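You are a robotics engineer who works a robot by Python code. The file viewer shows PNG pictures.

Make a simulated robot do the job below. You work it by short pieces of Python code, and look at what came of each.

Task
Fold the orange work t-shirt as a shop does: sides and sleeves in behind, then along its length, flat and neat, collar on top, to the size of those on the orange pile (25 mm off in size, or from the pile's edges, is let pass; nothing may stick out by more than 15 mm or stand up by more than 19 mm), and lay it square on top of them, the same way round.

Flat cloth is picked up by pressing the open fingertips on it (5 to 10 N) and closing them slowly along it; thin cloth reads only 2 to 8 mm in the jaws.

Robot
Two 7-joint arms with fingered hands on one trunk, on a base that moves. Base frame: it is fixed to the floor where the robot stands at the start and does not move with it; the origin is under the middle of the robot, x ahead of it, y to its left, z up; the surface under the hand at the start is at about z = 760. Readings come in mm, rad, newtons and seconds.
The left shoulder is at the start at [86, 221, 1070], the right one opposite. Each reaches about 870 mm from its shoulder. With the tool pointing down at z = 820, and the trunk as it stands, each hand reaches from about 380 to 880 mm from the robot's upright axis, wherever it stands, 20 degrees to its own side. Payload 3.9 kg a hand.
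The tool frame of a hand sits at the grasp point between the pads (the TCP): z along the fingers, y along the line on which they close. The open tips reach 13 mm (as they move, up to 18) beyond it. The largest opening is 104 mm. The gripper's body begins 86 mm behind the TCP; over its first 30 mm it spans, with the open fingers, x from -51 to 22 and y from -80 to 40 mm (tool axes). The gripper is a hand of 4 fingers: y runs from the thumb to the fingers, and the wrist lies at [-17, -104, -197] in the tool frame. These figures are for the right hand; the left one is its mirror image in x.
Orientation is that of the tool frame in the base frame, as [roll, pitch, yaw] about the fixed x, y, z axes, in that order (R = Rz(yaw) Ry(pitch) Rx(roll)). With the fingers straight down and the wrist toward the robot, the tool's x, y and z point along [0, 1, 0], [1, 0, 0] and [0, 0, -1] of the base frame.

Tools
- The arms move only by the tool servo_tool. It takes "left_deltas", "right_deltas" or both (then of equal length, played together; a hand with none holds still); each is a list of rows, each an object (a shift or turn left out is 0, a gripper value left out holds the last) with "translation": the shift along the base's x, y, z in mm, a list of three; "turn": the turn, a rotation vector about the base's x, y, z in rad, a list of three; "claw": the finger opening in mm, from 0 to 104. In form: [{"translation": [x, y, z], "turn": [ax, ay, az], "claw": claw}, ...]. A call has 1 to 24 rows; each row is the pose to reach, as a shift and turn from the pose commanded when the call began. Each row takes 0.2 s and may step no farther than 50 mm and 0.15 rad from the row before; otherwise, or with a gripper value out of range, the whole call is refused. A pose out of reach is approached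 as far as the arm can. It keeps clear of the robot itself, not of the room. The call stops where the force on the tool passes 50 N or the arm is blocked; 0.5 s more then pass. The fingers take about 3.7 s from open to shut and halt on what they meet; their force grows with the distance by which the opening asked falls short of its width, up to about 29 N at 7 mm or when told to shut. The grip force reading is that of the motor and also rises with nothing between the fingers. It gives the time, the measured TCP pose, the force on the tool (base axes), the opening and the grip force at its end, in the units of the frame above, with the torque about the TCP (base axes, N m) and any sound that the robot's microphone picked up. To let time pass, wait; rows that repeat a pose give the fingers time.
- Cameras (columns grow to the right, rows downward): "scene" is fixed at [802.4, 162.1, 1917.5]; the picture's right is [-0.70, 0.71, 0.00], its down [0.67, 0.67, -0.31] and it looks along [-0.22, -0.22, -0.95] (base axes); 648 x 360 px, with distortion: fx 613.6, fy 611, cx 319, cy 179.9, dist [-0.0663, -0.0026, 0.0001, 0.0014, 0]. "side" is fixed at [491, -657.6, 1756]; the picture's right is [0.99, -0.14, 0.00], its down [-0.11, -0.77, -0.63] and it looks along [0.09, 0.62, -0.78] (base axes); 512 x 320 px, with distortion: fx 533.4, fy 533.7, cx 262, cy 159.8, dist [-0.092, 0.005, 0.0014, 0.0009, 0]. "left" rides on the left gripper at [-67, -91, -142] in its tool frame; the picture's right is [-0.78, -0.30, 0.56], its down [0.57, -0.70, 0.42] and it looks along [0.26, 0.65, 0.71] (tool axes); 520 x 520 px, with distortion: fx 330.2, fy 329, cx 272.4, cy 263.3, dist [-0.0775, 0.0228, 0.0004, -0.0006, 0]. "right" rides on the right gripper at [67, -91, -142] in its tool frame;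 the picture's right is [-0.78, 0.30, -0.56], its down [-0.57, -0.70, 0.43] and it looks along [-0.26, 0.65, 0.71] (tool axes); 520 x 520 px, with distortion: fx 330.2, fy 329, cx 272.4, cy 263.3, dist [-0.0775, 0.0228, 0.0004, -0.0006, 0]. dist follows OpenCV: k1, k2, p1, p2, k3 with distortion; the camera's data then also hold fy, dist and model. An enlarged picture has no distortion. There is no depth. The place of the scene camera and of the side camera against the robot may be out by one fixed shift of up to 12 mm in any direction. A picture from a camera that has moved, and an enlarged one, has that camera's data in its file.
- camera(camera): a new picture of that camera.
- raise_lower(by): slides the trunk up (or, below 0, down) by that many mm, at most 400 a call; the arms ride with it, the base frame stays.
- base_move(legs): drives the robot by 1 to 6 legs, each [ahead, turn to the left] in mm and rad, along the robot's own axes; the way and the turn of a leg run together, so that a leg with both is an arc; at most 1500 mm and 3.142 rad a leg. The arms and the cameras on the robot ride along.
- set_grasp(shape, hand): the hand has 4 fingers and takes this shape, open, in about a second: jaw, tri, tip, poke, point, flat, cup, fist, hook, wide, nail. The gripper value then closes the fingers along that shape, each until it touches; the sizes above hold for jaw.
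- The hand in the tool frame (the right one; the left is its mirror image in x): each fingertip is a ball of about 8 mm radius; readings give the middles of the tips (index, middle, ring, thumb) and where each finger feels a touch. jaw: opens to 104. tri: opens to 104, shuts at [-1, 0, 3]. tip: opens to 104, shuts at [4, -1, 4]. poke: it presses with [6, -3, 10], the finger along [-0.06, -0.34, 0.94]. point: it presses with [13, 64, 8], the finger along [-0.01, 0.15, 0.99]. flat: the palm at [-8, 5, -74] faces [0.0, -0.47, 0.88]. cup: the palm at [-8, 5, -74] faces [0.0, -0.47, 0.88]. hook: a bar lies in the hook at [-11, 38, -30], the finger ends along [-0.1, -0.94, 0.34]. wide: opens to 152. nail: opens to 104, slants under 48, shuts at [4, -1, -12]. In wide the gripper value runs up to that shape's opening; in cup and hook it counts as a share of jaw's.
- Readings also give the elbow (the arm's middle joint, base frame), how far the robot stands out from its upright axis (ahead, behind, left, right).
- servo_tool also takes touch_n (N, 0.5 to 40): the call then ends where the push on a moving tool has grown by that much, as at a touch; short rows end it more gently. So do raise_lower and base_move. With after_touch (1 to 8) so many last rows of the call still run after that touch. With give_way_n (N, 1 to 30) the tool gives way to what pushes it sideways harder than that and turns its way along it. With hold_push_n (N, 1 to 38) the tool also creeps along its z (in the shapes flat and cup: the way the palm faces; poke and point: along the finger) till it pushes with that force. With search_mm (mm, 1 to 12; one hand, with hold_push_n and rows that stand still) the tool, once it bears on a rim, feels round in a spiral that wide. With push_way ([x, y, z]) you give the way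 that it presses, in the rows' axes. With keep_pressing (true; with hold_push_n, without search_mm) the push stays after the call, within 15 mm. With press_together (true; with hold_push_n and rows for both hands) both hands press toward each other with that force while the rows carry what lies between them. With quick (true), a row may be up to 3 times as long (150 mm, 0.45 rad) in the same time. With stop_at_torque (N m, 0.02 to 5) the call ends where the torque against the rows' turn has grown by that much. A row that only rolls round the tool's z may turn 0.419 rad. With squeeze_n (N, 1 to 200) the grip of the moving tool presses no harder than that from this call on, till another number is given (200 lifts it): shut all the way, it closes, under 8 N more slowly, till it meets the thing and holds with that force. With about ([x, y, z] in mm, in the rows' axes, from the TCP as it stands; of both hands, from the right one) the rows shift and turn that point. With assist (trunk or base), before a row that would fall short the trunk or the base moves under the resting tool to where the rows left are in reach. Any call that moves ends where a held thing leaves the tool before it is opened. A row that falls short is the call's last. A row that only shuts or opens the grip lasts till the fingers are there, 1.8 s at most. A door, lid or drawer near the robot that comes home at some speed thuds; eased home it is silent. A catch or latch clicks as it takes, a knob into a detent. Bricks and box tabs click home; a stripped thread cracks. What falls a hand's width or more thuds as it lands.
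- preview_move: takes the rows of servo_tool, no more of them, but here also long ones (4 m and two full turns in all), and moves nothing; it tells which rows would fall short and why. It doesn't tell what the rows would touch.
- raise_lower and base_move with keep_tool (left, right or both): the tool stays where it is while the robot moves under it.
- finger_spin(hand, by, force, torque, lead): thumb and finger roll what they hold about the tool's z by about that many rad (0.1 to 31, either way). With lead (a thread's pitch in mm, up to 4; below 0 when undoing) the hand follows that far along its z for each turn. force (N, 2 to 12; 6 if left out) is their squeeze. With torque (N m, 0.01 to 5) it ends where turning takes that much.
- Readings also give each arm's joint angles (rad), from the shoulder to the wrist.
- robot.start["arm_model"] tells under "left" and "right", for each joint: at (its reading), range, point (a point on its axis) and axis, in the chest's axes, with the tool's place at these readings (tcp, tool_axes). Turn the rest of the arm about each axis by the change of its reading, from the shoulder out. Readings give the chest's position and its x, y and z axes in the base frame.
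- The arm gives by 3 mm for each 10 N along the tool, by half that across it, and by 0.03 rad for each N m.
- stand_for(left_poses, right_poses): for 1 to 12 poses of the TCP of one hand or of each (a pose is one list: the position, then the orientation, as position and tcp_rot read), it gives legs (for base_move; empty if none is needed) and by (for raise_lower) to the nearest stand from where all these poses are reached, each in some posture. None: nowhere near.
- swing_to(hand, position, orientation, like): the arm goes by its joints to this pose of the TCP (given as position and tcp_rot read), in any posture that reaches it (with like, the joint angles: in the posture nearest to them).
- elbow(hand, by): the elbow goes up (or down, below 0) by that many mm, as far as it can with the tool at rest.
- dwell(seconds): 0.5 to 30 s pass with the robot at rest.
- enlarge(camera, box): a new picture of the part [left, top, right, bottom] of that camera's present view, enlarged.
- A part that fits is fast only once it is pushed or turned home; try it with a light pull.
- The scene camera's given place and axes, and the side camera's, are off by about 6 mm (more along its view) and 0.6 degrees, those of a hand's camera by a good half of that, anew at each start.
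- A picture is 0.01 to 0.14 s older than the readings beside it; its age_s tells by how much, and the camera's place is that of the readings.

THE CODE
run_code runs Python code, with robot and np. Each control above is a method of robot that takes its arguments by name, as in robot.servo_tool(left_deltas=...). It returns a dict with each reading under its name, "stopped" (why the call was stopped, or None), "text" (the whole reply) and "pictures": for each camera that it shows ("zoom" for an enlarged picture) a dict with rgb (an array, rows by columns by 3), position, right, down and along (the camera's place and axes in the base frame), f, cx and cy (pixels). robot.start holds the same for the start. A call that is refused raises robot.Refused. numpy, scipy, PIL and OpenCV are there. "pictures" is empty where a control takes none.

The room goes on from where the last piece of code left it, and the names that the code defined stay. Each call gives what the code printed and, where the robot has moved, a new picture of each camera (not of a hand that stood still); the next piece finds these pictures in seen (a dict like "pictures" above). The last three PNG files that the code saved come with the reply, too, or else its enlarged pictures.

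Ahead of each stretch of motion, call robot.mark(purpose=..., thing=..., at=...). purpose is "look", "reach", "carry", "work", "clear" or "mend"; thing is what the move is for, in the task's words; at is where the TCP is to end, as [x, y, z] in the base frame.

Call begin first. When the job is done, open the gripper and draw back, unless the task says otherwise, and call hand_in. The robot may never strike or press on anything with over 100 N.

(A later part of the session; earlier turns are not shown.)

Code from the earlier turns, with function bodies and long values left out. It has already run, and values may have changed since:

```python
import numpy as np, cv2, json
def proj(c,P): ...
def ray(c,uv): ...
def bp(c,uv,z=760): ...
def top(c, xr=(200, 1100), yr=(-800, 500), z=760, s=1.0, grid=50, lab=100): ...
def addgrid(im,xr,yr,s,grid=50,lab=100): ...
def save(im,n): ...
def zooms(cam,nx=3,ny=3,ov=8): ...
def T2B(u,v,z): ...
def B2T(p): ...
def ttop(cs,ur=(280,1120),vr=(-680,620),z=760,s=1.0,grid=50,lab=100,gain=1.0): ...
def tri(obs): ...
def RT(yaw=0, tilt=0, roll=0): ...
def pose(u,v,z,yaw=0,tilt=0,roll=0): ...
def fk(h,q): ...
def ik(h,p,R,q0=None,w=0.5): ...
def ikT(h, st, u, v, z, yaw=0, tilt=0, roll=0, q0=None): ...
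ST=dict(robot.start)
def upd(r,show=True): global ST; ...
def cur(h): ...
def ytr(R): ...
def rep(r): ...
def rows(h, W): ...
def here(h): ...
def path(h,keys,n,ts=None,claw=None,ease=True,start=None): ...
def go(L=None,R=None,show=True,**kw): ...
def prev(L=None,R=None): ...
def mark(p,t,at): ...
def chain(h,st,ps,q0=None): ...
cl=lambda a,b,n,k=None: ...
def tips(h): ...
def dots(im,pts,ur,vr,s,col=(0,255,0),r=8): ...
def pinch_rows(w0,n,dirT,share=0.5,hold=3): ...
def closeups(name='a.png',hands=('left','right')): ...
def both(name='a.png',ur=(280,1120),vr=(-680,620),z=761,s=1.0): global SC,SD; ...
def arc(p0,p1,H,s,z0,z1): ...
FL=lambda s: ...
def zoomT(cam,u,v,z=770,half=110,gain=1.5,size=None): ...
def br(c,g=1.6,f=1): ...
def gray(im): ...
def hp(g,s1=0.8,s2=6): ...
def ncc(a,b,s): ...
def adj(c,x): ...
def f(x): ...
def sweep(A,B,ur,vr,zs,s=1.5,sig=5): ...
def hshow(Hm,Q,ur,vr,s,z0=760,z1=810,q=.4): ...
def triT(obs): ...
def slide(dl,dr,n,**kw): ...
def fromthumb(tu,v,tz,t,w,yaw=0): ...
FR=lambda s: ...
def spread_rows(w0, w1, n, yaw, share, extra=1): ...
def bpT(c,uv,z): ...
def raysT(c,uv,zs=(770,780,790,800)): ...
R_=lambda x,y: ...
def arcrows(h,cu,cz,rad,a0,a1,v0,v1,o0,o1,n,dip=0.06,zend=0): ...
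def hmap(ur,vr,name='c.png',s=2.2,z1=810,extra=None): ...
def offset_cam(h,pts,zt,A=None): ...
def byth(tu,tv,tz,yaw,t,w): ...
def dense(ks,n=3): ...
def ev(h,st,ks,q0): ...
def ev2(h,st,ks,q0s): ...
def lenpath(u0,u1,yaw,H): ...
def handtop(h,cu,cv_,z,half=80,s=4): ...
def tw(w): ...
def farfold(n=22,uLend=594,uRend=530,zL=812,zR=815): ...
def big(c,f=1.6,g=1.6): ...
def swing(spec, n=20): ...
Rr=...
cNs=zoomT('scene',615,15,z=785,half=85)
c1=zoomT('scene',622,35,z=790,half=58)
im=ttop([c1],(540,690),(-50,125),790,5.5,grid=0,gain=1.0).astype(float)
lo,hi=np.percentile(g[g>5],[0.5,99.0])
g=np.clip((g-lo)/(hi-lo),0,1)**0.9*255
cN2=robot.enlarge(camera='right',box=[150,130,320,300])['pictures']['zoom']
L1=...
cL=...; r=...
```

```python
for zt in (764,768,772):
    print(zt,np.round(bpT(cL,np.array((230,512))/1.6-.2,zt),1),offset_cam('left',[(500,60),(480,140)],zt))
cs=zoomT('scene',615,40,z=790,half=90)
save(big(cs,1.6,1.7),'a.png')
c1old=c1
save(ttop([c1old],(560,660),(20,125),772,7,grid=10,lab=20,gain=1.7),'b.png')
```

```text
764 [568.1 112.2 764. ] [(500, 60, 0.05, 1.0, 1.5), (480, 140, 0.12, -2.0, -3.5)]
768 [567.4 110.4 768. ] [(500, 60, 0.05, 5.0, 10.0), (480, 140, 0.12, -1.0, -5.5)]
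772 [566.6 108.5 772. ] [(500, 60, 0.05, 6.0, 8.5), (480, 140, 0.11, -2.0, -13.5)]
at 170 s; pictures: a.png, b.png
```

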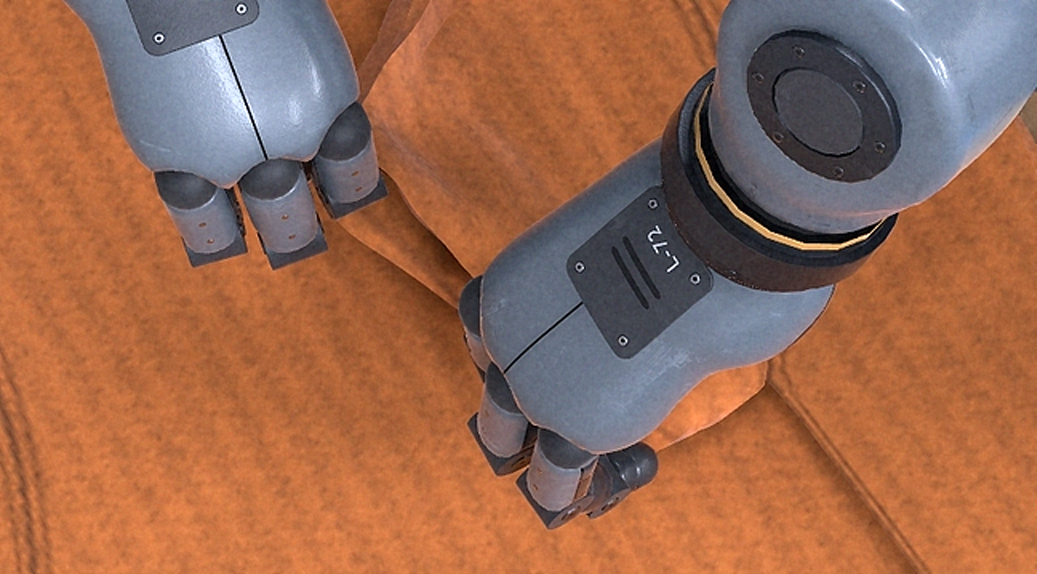

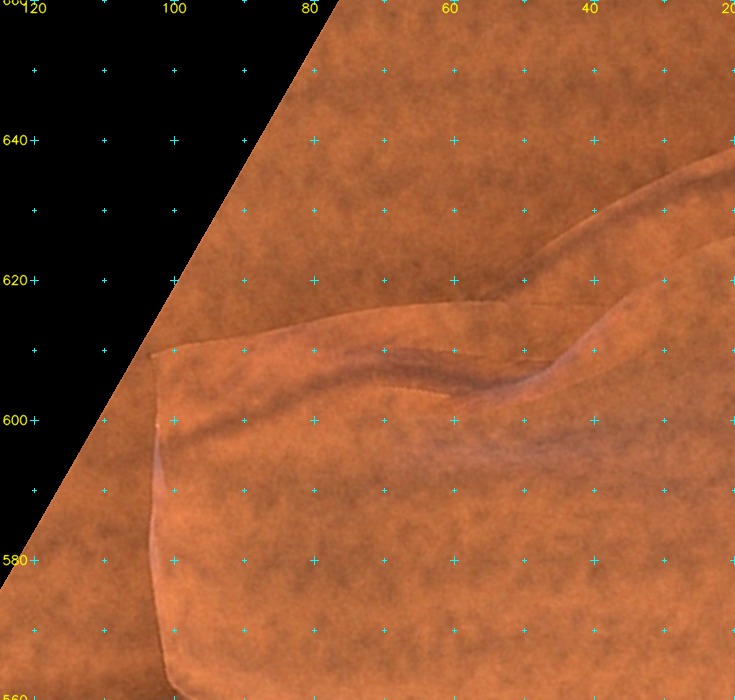

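```python
print(np.round(bpT(cs,np.array((635,467))/1.6-.2,808),1))
L1=path('left',[(593,82,790,5,-10,0)],4,claw=28)
r=go(L=L1)
r=upd(robot.servo_tool(left_deltas=[{}]*6,hold_push_n=8,push_way=[0,0,-1],keep_pressing=True))
print(tips('left'),r.get('left_touch'))
cs=zoomT('scene',625,25,z=790,half=75)
save(big(cs,1.6,1.7),'a.png')
cL=robot.enlarge(camera='left',box=[220,90,460,330])['pictures']['zoom'];save(big(cL,1.6,1.8),'c.png')
cN2=robot.enlarge(camera='right',box=[140,110,350,320])['pictures']['zoom'];save(big(cN2,1.6,1.5),'b.png')
```

```text
[615.2 111.8 808. ]
t 171.5 stopped: None
  left T [592.7  82.3 790. ] ytr [  5.  -10.    0.1] F [ 0.2 -0.   0. ] w 27.0 g 0.1 q [ 0.63  0.37 -1.26  1.84  0.25 -1.49  1.28]
  right T [652.2 -20.1 811.5] ytr [82.2  0.4  0. ] F [-0.4  0.2  0. ] w 2.9 g 29.3 q [ 1.5   1.35 -2.1   2.1   1.75 -0.19 -0.46]
  base [150.2  40.8] 15.2 chest z 1197.8
   left joints allow a turn about the tool's z of [3.665, -0.873]
t 173.1 stopped: None
  left T [593.5  81.8 782.1] ytr [ 4.9 -9.4  0. ] F [-0.1  1.   8.7] w 26.3 g 0.0 q [ 0.62  0.36 -1.27  1.82  0.23 -1.46  1.29]
  right T [651.7 -20.  811.7] ytr [82.2  0.4  0. ] F [-0.4  0.2 -0.1] w 2.9 g 28.8 q [ 1.5   1.35 -2.1   2.1   1.75 -0.18 -0.46]
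  base [150.2  40.8] 15.2 chest z 1197.9
   left_mean force [0.48, 0.5, 4.34]
   left_still pressing with 8
   right_mean force [-0.24, 0.27, -0.05]
   left joints allow a turn about the tool's z of [3.142, -0.873]
[[613.2112122   73.98551411 775.12602961]
 [612.45520916  94.39624997 773.8452795 ]
 [612.55923476 114.68059228 778.3033773 ]
 [571.14783967  79.78405261 782.77192017]] None
at 173 s; pictures: scene, left, side, a.png, c.png, b.png
```

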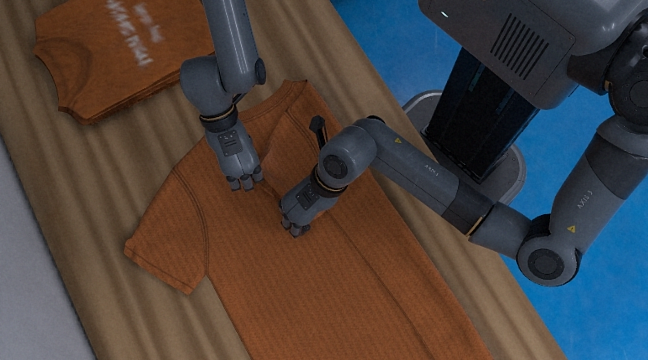

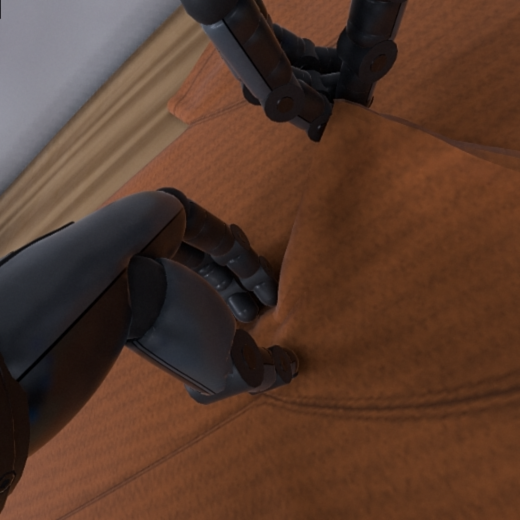

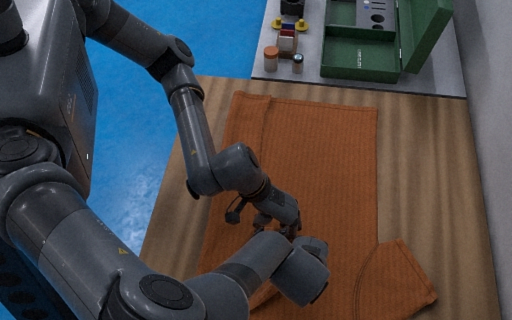

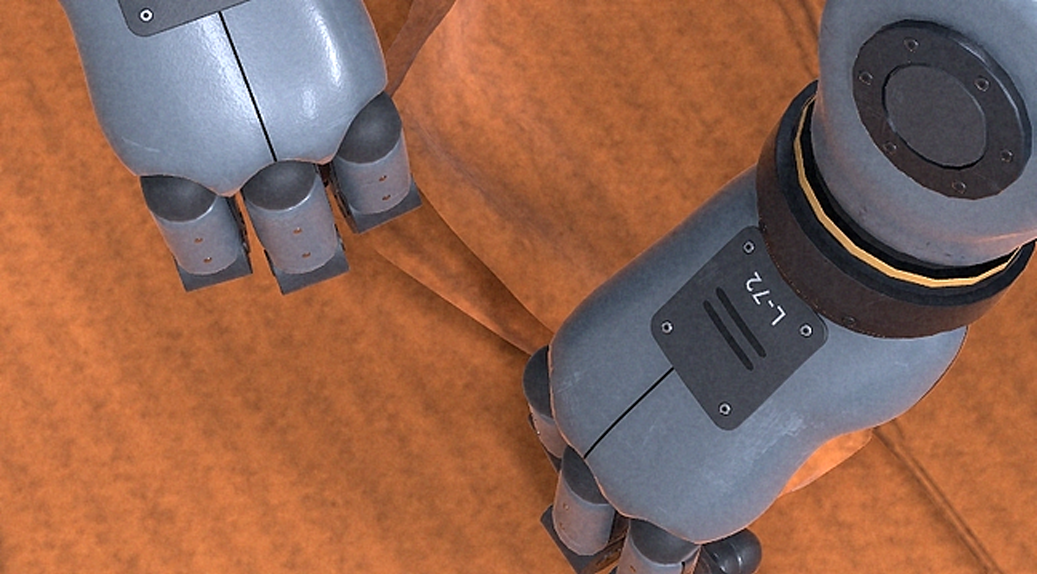

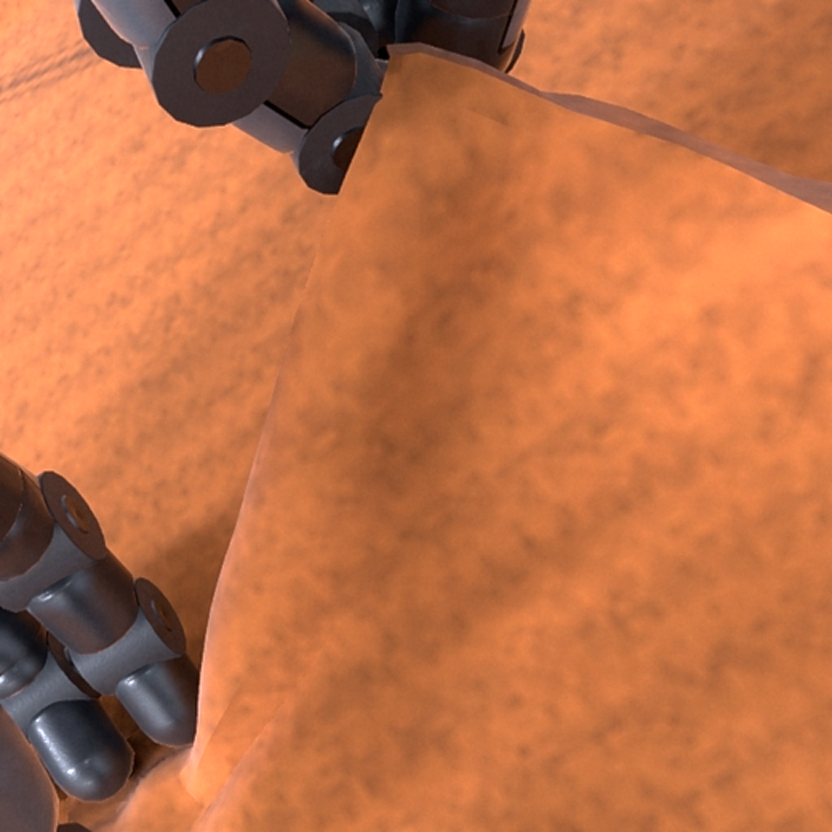

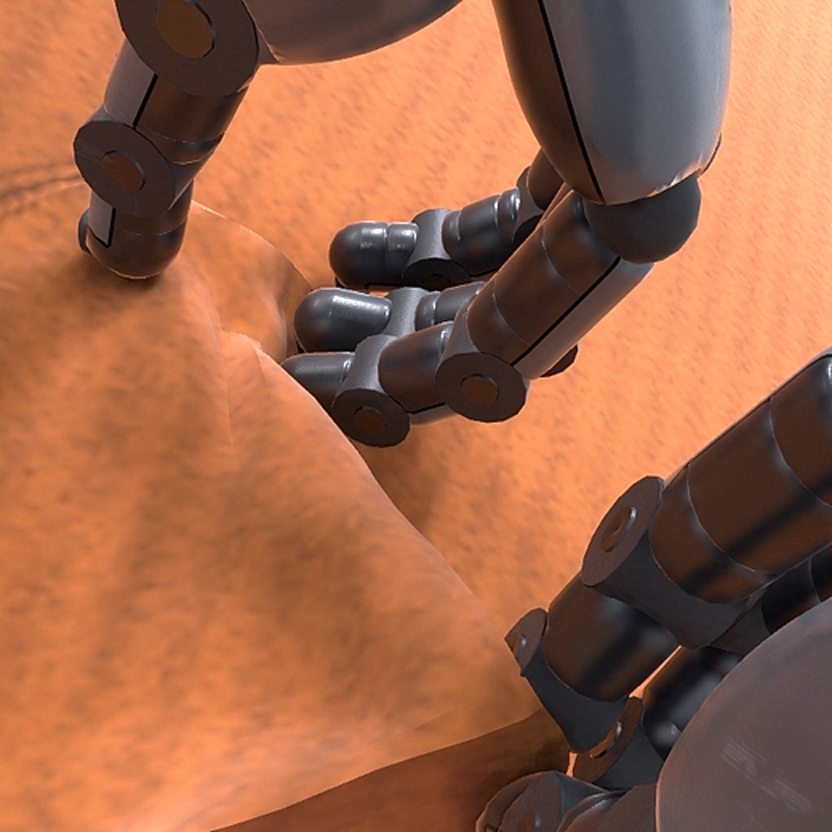

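```python
h0=here('right')
Rr=[[h0[0]+5*k,h0[1]-26*k,h0[2]-2*k,h0[3],h0[4],h0[5],None] for k in np.arange(1,9)/8]
r=go(R=Rr,touch_n=2.5)
cs=zoomT('scene',625,20,z=790,half=75)
save(big(cs,1.6,1.7),'a.png')
cL=robot.enlarge(camera='left',box=[220,70,480,330])['pictures']['zoom'];save(big(cL,1.6,1.8),'c.png')
cN2=robot.enlarge(camera='right',box=[120,100,350,330])['pictures']['zoom'];save(big(cN2,1.6,1.5),'b.png')
```

```text
t 175.2 stopped: None
  left T [593.   81.3 782.9] ytr [ 4.9 -9.4 -0.1] F [-1.1  0.2  9.8] w 25.9 g 0.0 q [ 0.62  0.36 -1.27  1.83  0.23 -1.46  1.29]
  right T [656.6 -45.8 810.3] ytr [82.1  0.3 -0.1] F [-1.1  2.2 -0.9] w 0.7 g 28.7 q [ 1.39  1.42 -1.97  2.08  1.9  -0.27 -0.67]
  base [150.2  40.8] 15.2 chest z 1197.9
   left_still pressing with 8
   right joints allow a turn about the tool's z of [0.0, -3.142]
at 175 s; pictures: scene, right, side, a.png, c.png, b.png
```

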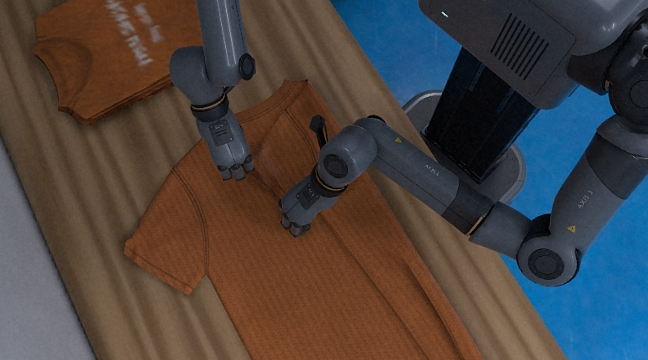

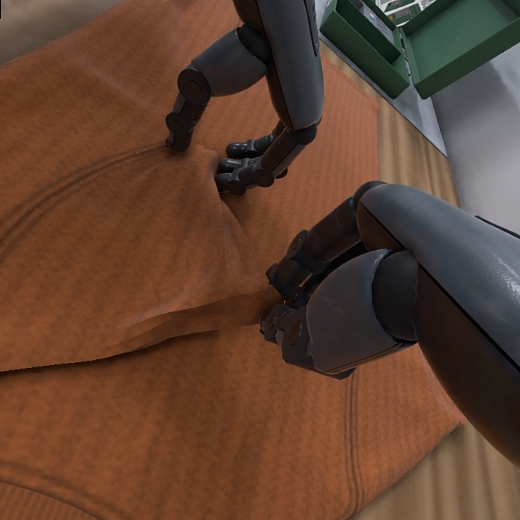

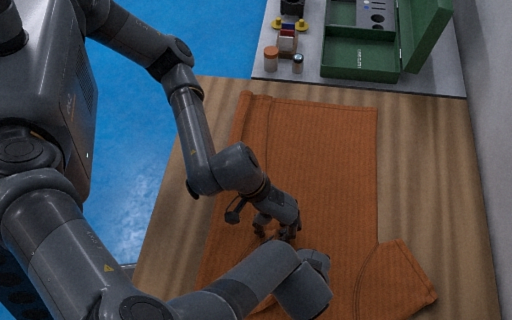

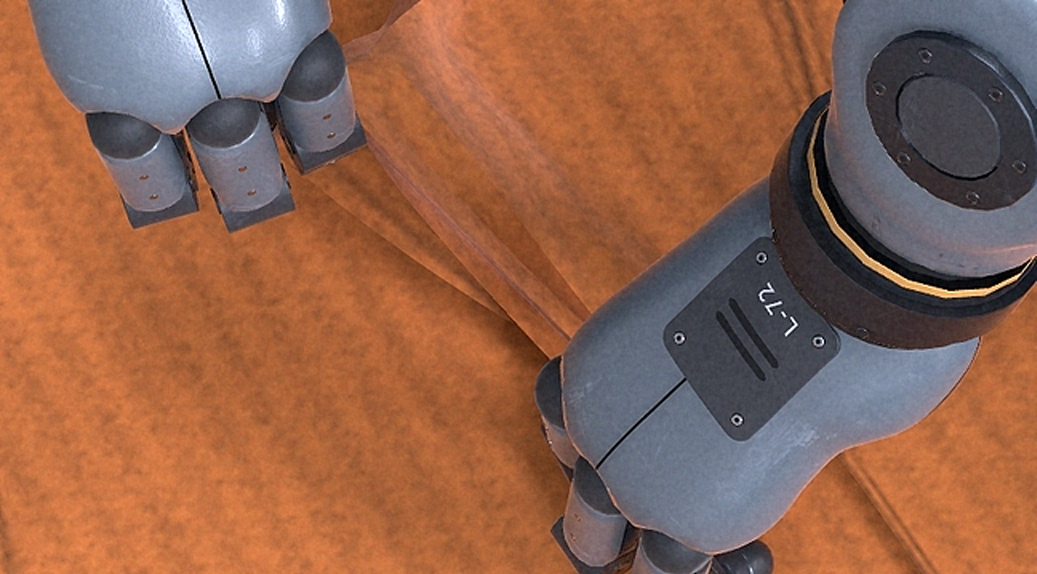

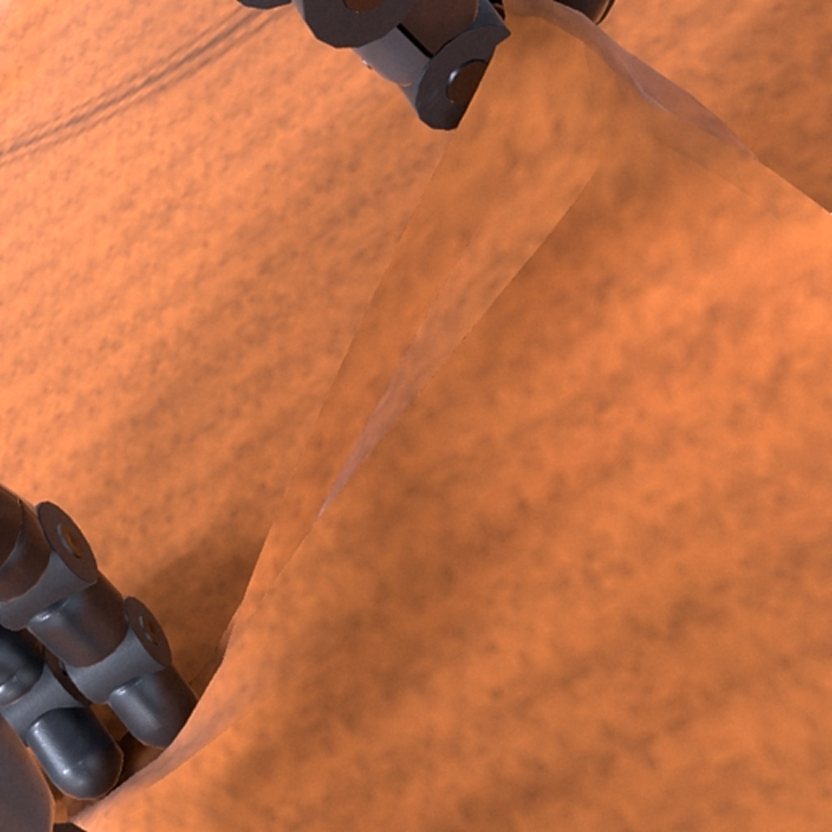

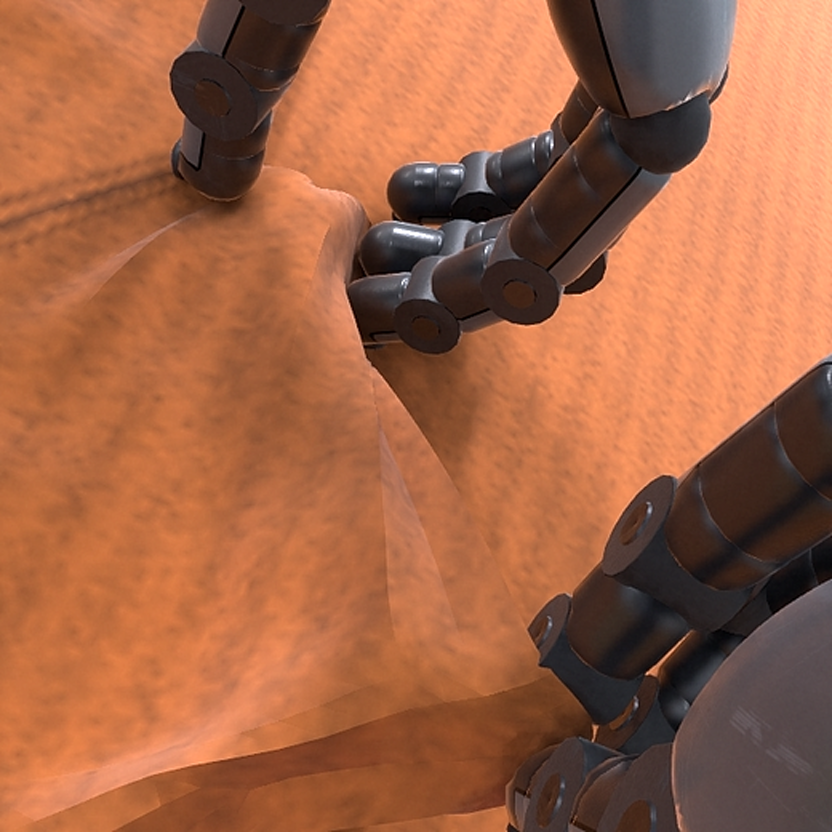

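```python
both('a.png',ur=(380,980),vr=(-260,580),s=1.3)
cs=zoomT('scene',635,15,z=795,half=45);save(big(cs,1.6,1.7),'c.png')
```

```text
at 175 s; pictures: a.png, b.png, c.png
```

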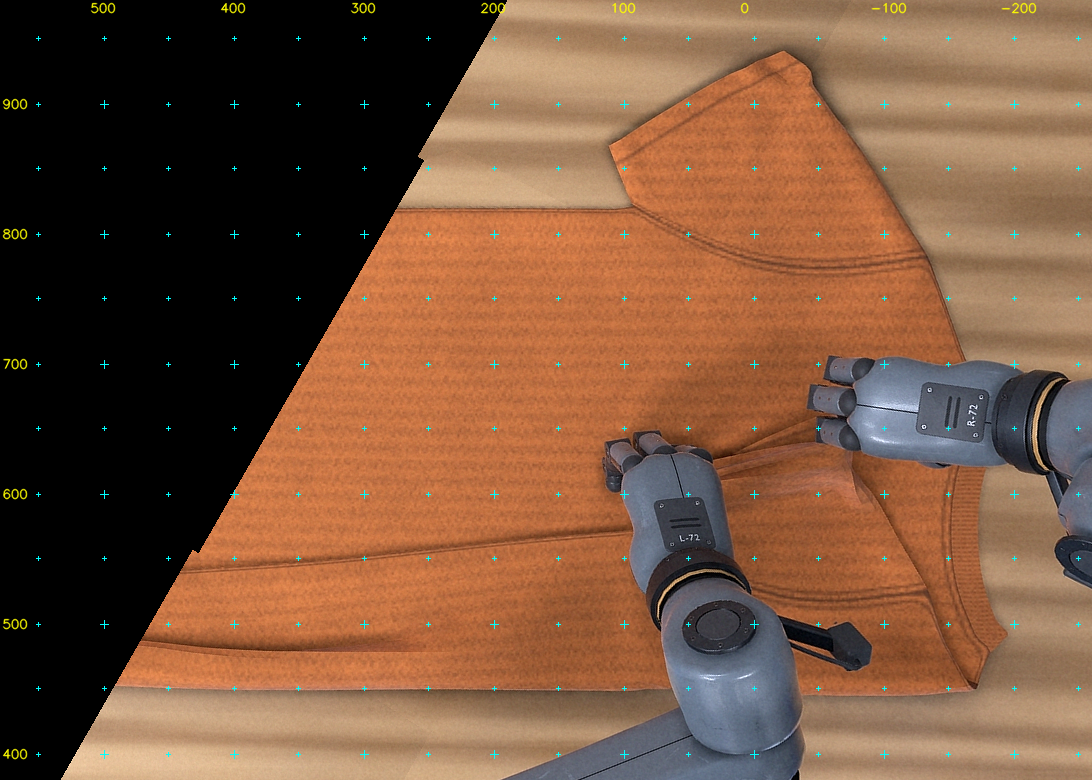

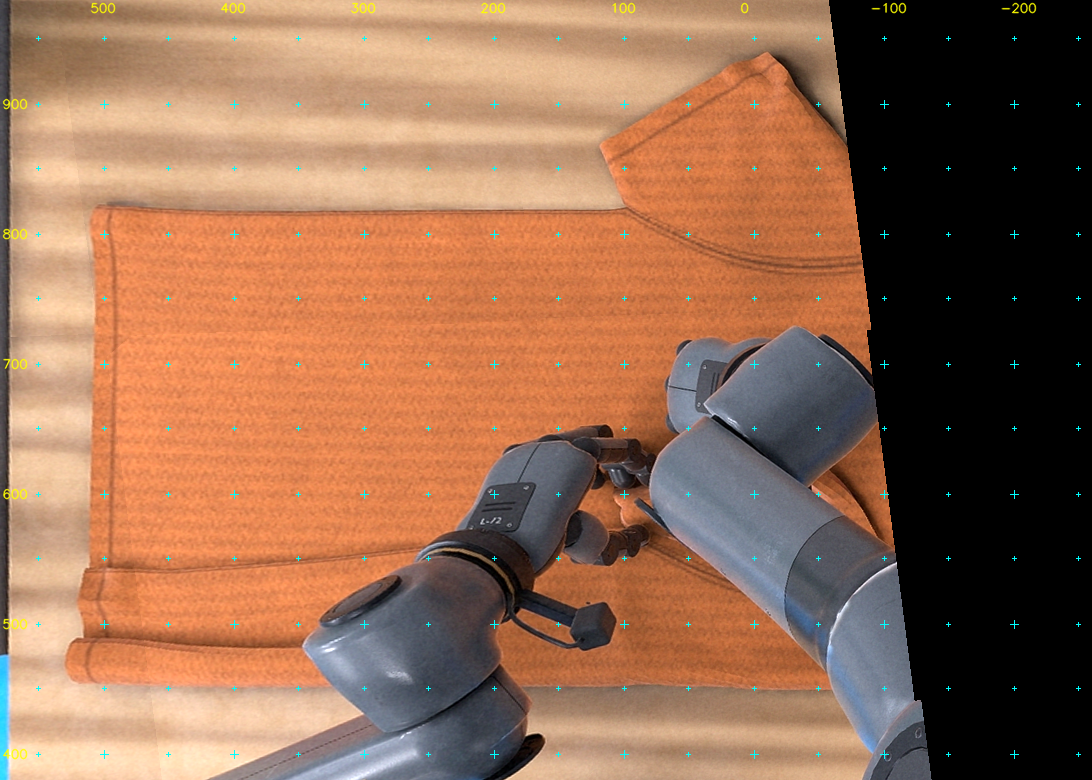

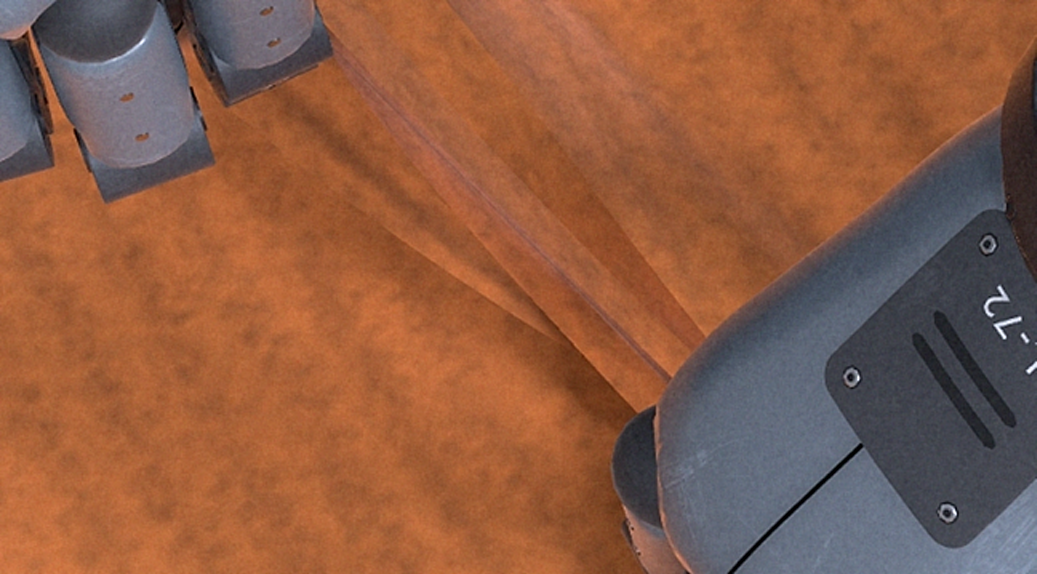

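```python
h0=here('right')
L1=path('left',[(596,86,805,5,-10,0),(600,130,850,0,-5,0)],7,claw=28)
Rr=[list(h0)+[None]]*2+path('right',[(660,-24,797,82,0,0)],5)
r=go(L1,Rr)
both('a.png',ur=(380,980),vr=(-260,580),s=1.3)
cs=zoomT('scene',625,20,z=785,half=85);save(big(cs,1.6,1.7),'c.png')
```

```text
t 177.1 stopped: None
  left T [599.1 131.3 845.7] ytr [-0.1 -5.8 -0. ] F [ 0.1  0.  -0.2] w 27.0 g 0.1 q [ 0.63  0.55 -1.16  2.05  0.29 -1.47  1.16]
  right T [660.8 -24.  797. ] ytr [82.2 -0.1  0.2] F [-0.1 -0.5  0.1] w 0.7 g 29.7 q [ 1.43  1.31 -2.04  2.03  1.84 -0.2  -0.56]
  base [150.2  40.8] 15.2 chest z 1200.4
   left joints allow a turn about the tool's z of [4.189, -1.571]
   right joints allow a turn about the tool's z of [0.0, -3.142]
at 177 s; pictures: scene, right, left, side, a.png, b.png, c.png
```

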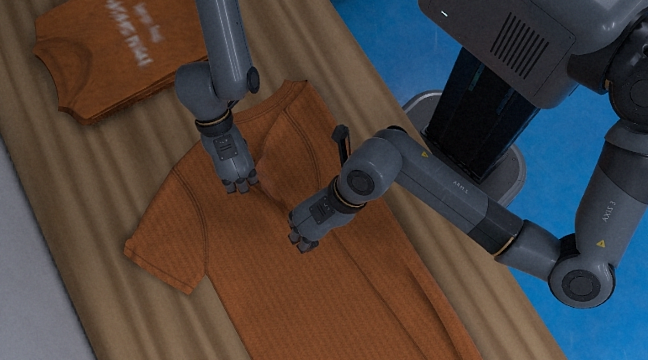

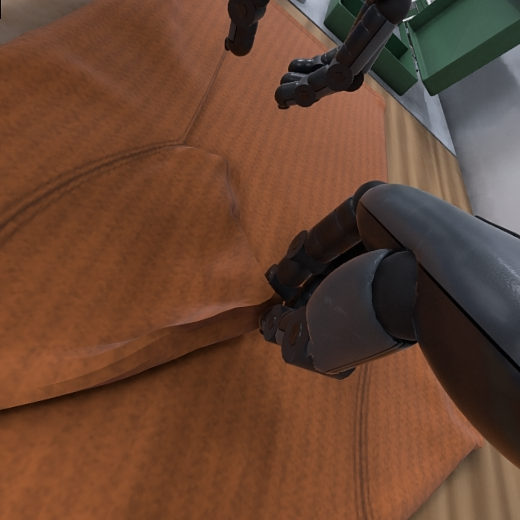

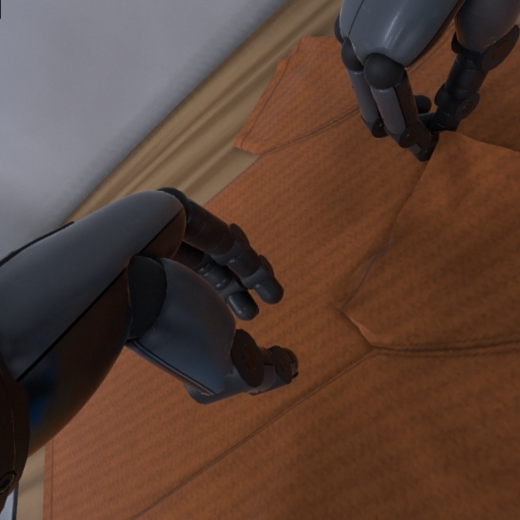

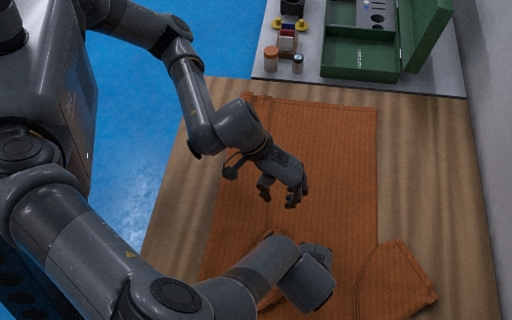

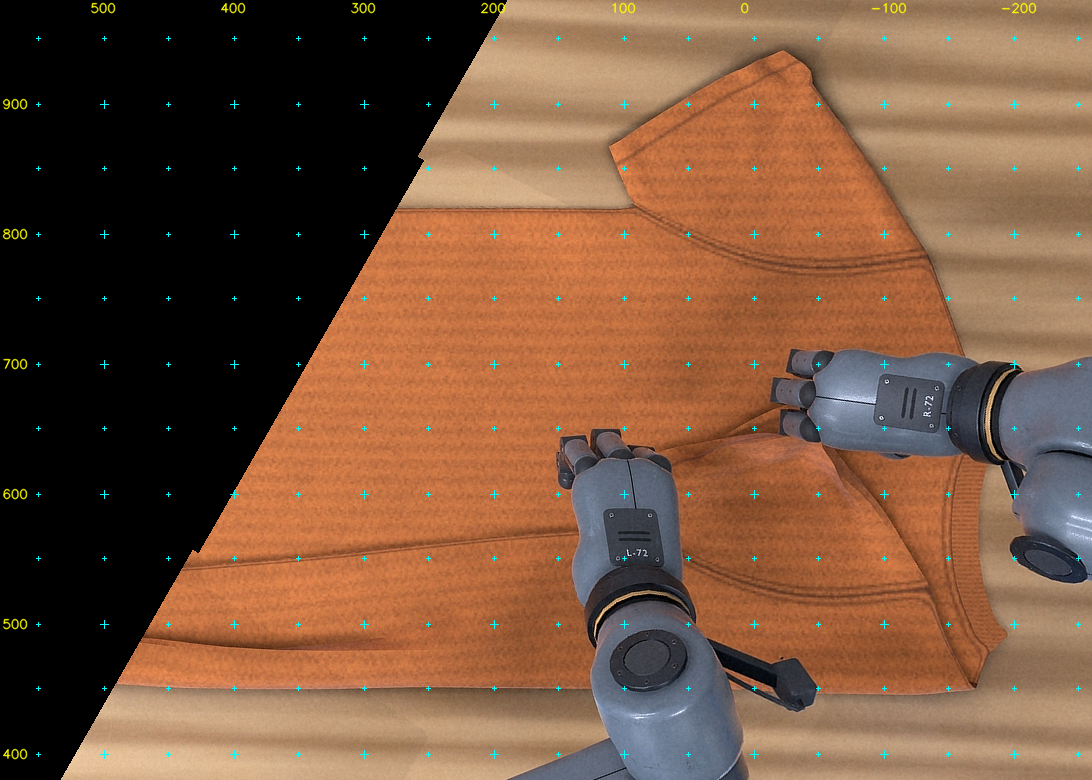

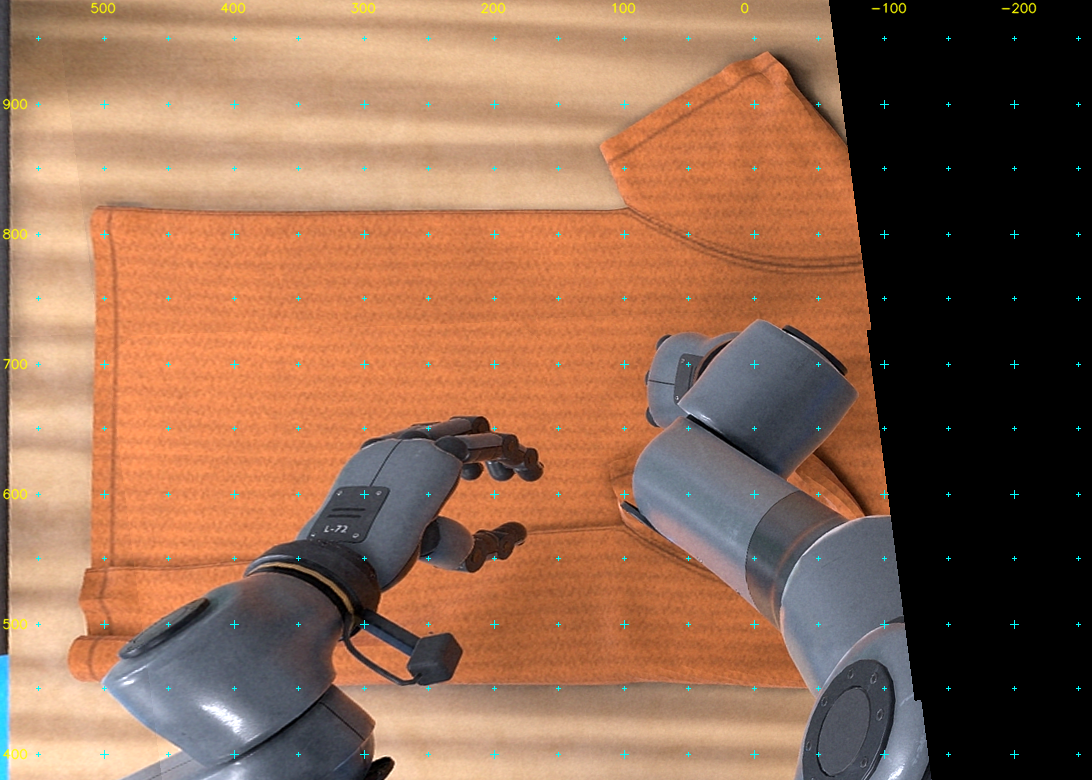

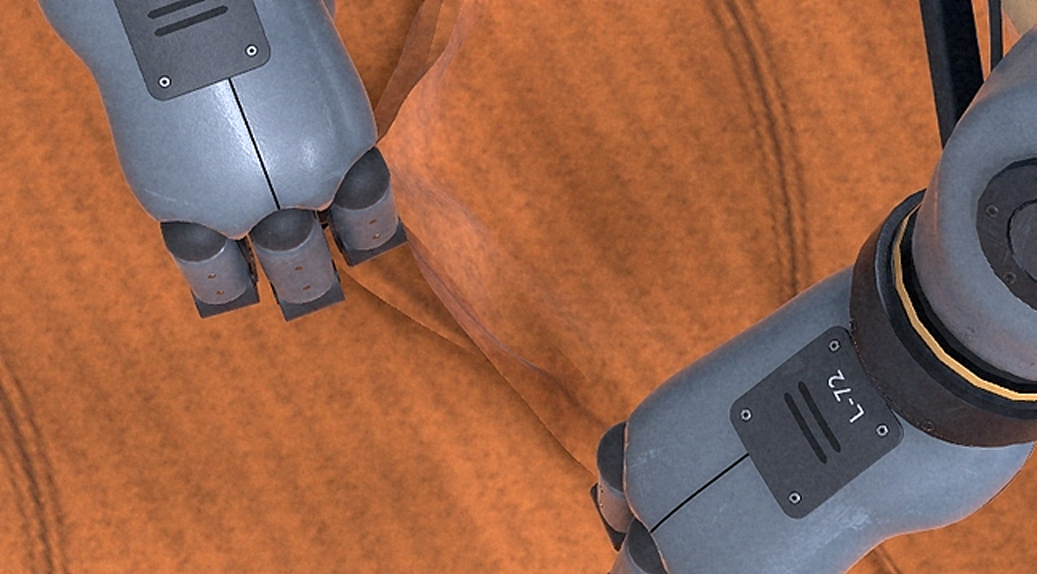

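```python
c2=zoomT('side',490,480,z=775,half=70);save(big(c2,2),'b.png')
Hm,Q=hmap((400,620),(130,500),'c.png',s=2.6,z1=810)
cL=robot.enlarge(camera='left',box=[0,320,200,520])['pictures']['zoom'];save(big(cL,1.6,1.8),'a.png')
```

```text
at 177 s; pictures: b.png, c.png, a.png
```

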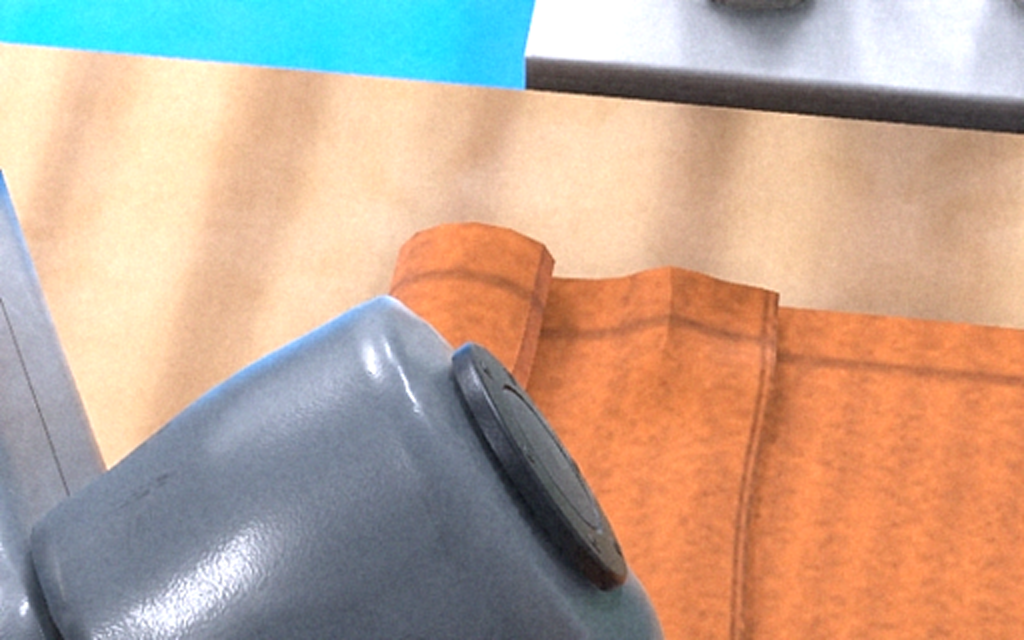

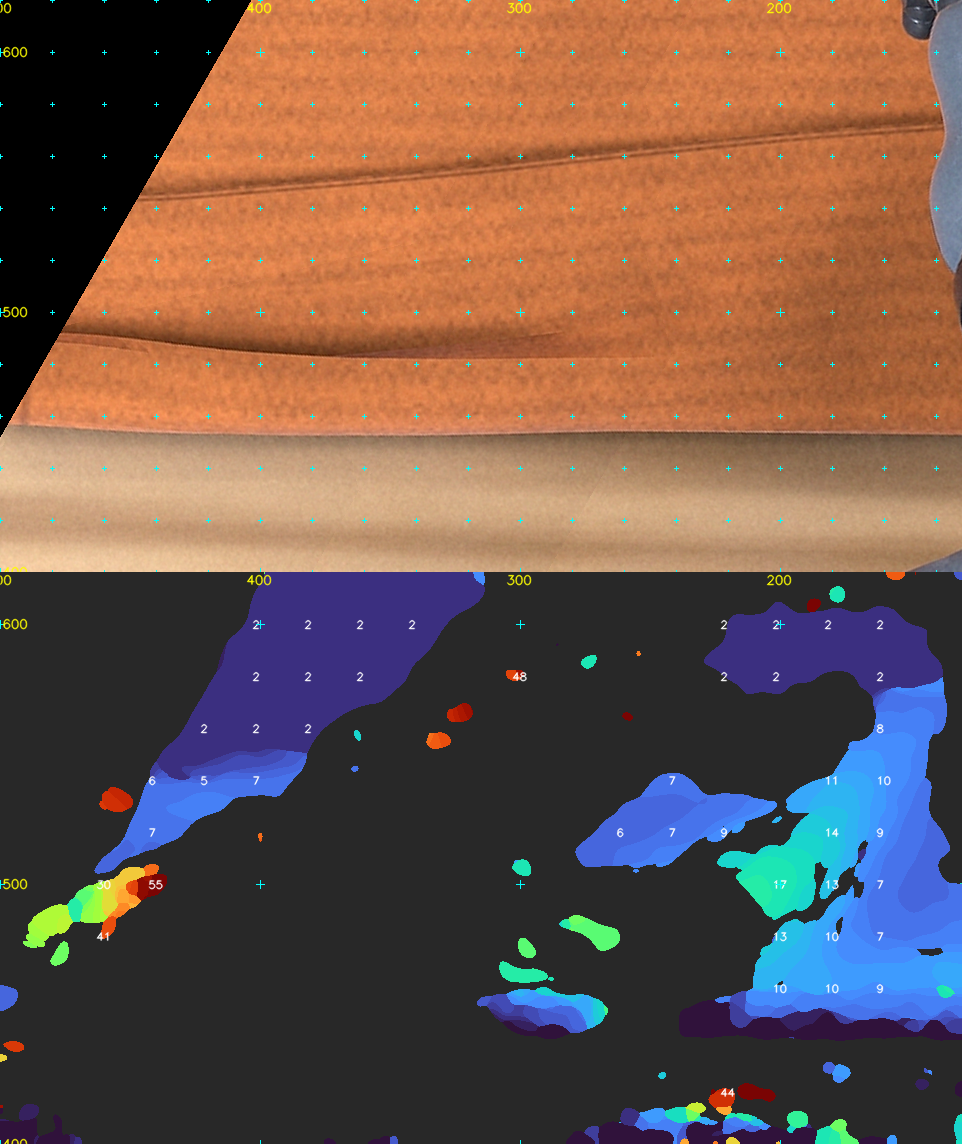

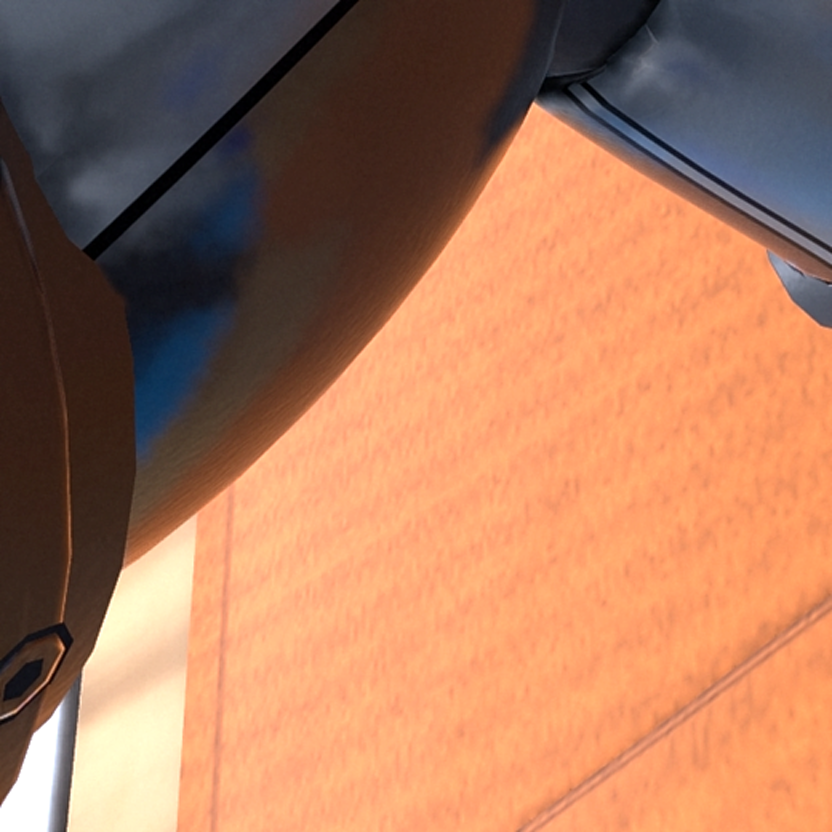

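```python
mark('mend','near sleeve tip and near fold of the orange t-shirt',(690,-22,830))
Rr=[[u,-22,z,82,0,0,w] for u,z,w in ((661,793,6),(662,790,12),(665,789,18),(672,790,22))]
Rr+=path('right',[(692,-22,802,80,0,0),(700,-30,845,72,0,0)],8,claw=26,start=Rr[-1][:6])
L1=path('left',[(560,290,860,-10,-10,0),(480,425,835,-15,-16,0)],12,claw=cl(28,50,12) if False else list(np.linspace(31,52,12)))
r=prev(L1,Rr)
if 'every row is in reach' in r['text']:
    r=go(L1,Rr)
    Hm,Q=hmap((420,720),(-130,240),'c.png',s=2.4,z1=810)
    cs=zoomT('scene',625,20,z=775,half=85);save(big(cs,1.6,1.7),'a.png')
    cL=robot.enlarge(camera='left',box=[130,220,430,520])['pictures']['zoom'];save(big(cL,1.6,1.8),'b.png')
```

```text
every row is in reach
left fingertips at the last pose, as now bent (base frame): [[588.0, 265.0, 825.0], [598.0, 282.0, 825.0], [609.0, 299.0, 829.0], [555.0, 294.0, 838.0]]
right fingertips at the last pose, as now bent (base frame): [[667.0, -199.0, 840.0], [679.0, -216.0, 843.0], [694.0, -228.0, 845.0], [668.0, -212.0, 846.0]]
t 180.1 stopped: None
  left T [480.2 424.9 834.8] ytr [-15.  -15.7   0.1] F [ 0.5  0.1 -0.8] w 50.4 g 0.0 q [ 0.19  1.54 -0.72  2.3   1.01 -0.86  0.44]
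  right T [699.9 -29.8 844.1] ytr [71.8  0.  -0.1] F [-0.  -0.6 -0.3] w 25.2 g 0.1 q [ 1.62  1.36 -2.17  2.06  1.69 -0.18 -0.21]
  base [150.2  40.8] 15.2 chest z 1198.3
   left joints allow a turn about the tool's z of [3.491, -2.269]
   right joints allow a turn about the tool's z of [0.0, 0.0]
at 180 s; pictures: scene, right, left, side, c.png, a.png, b.png
```

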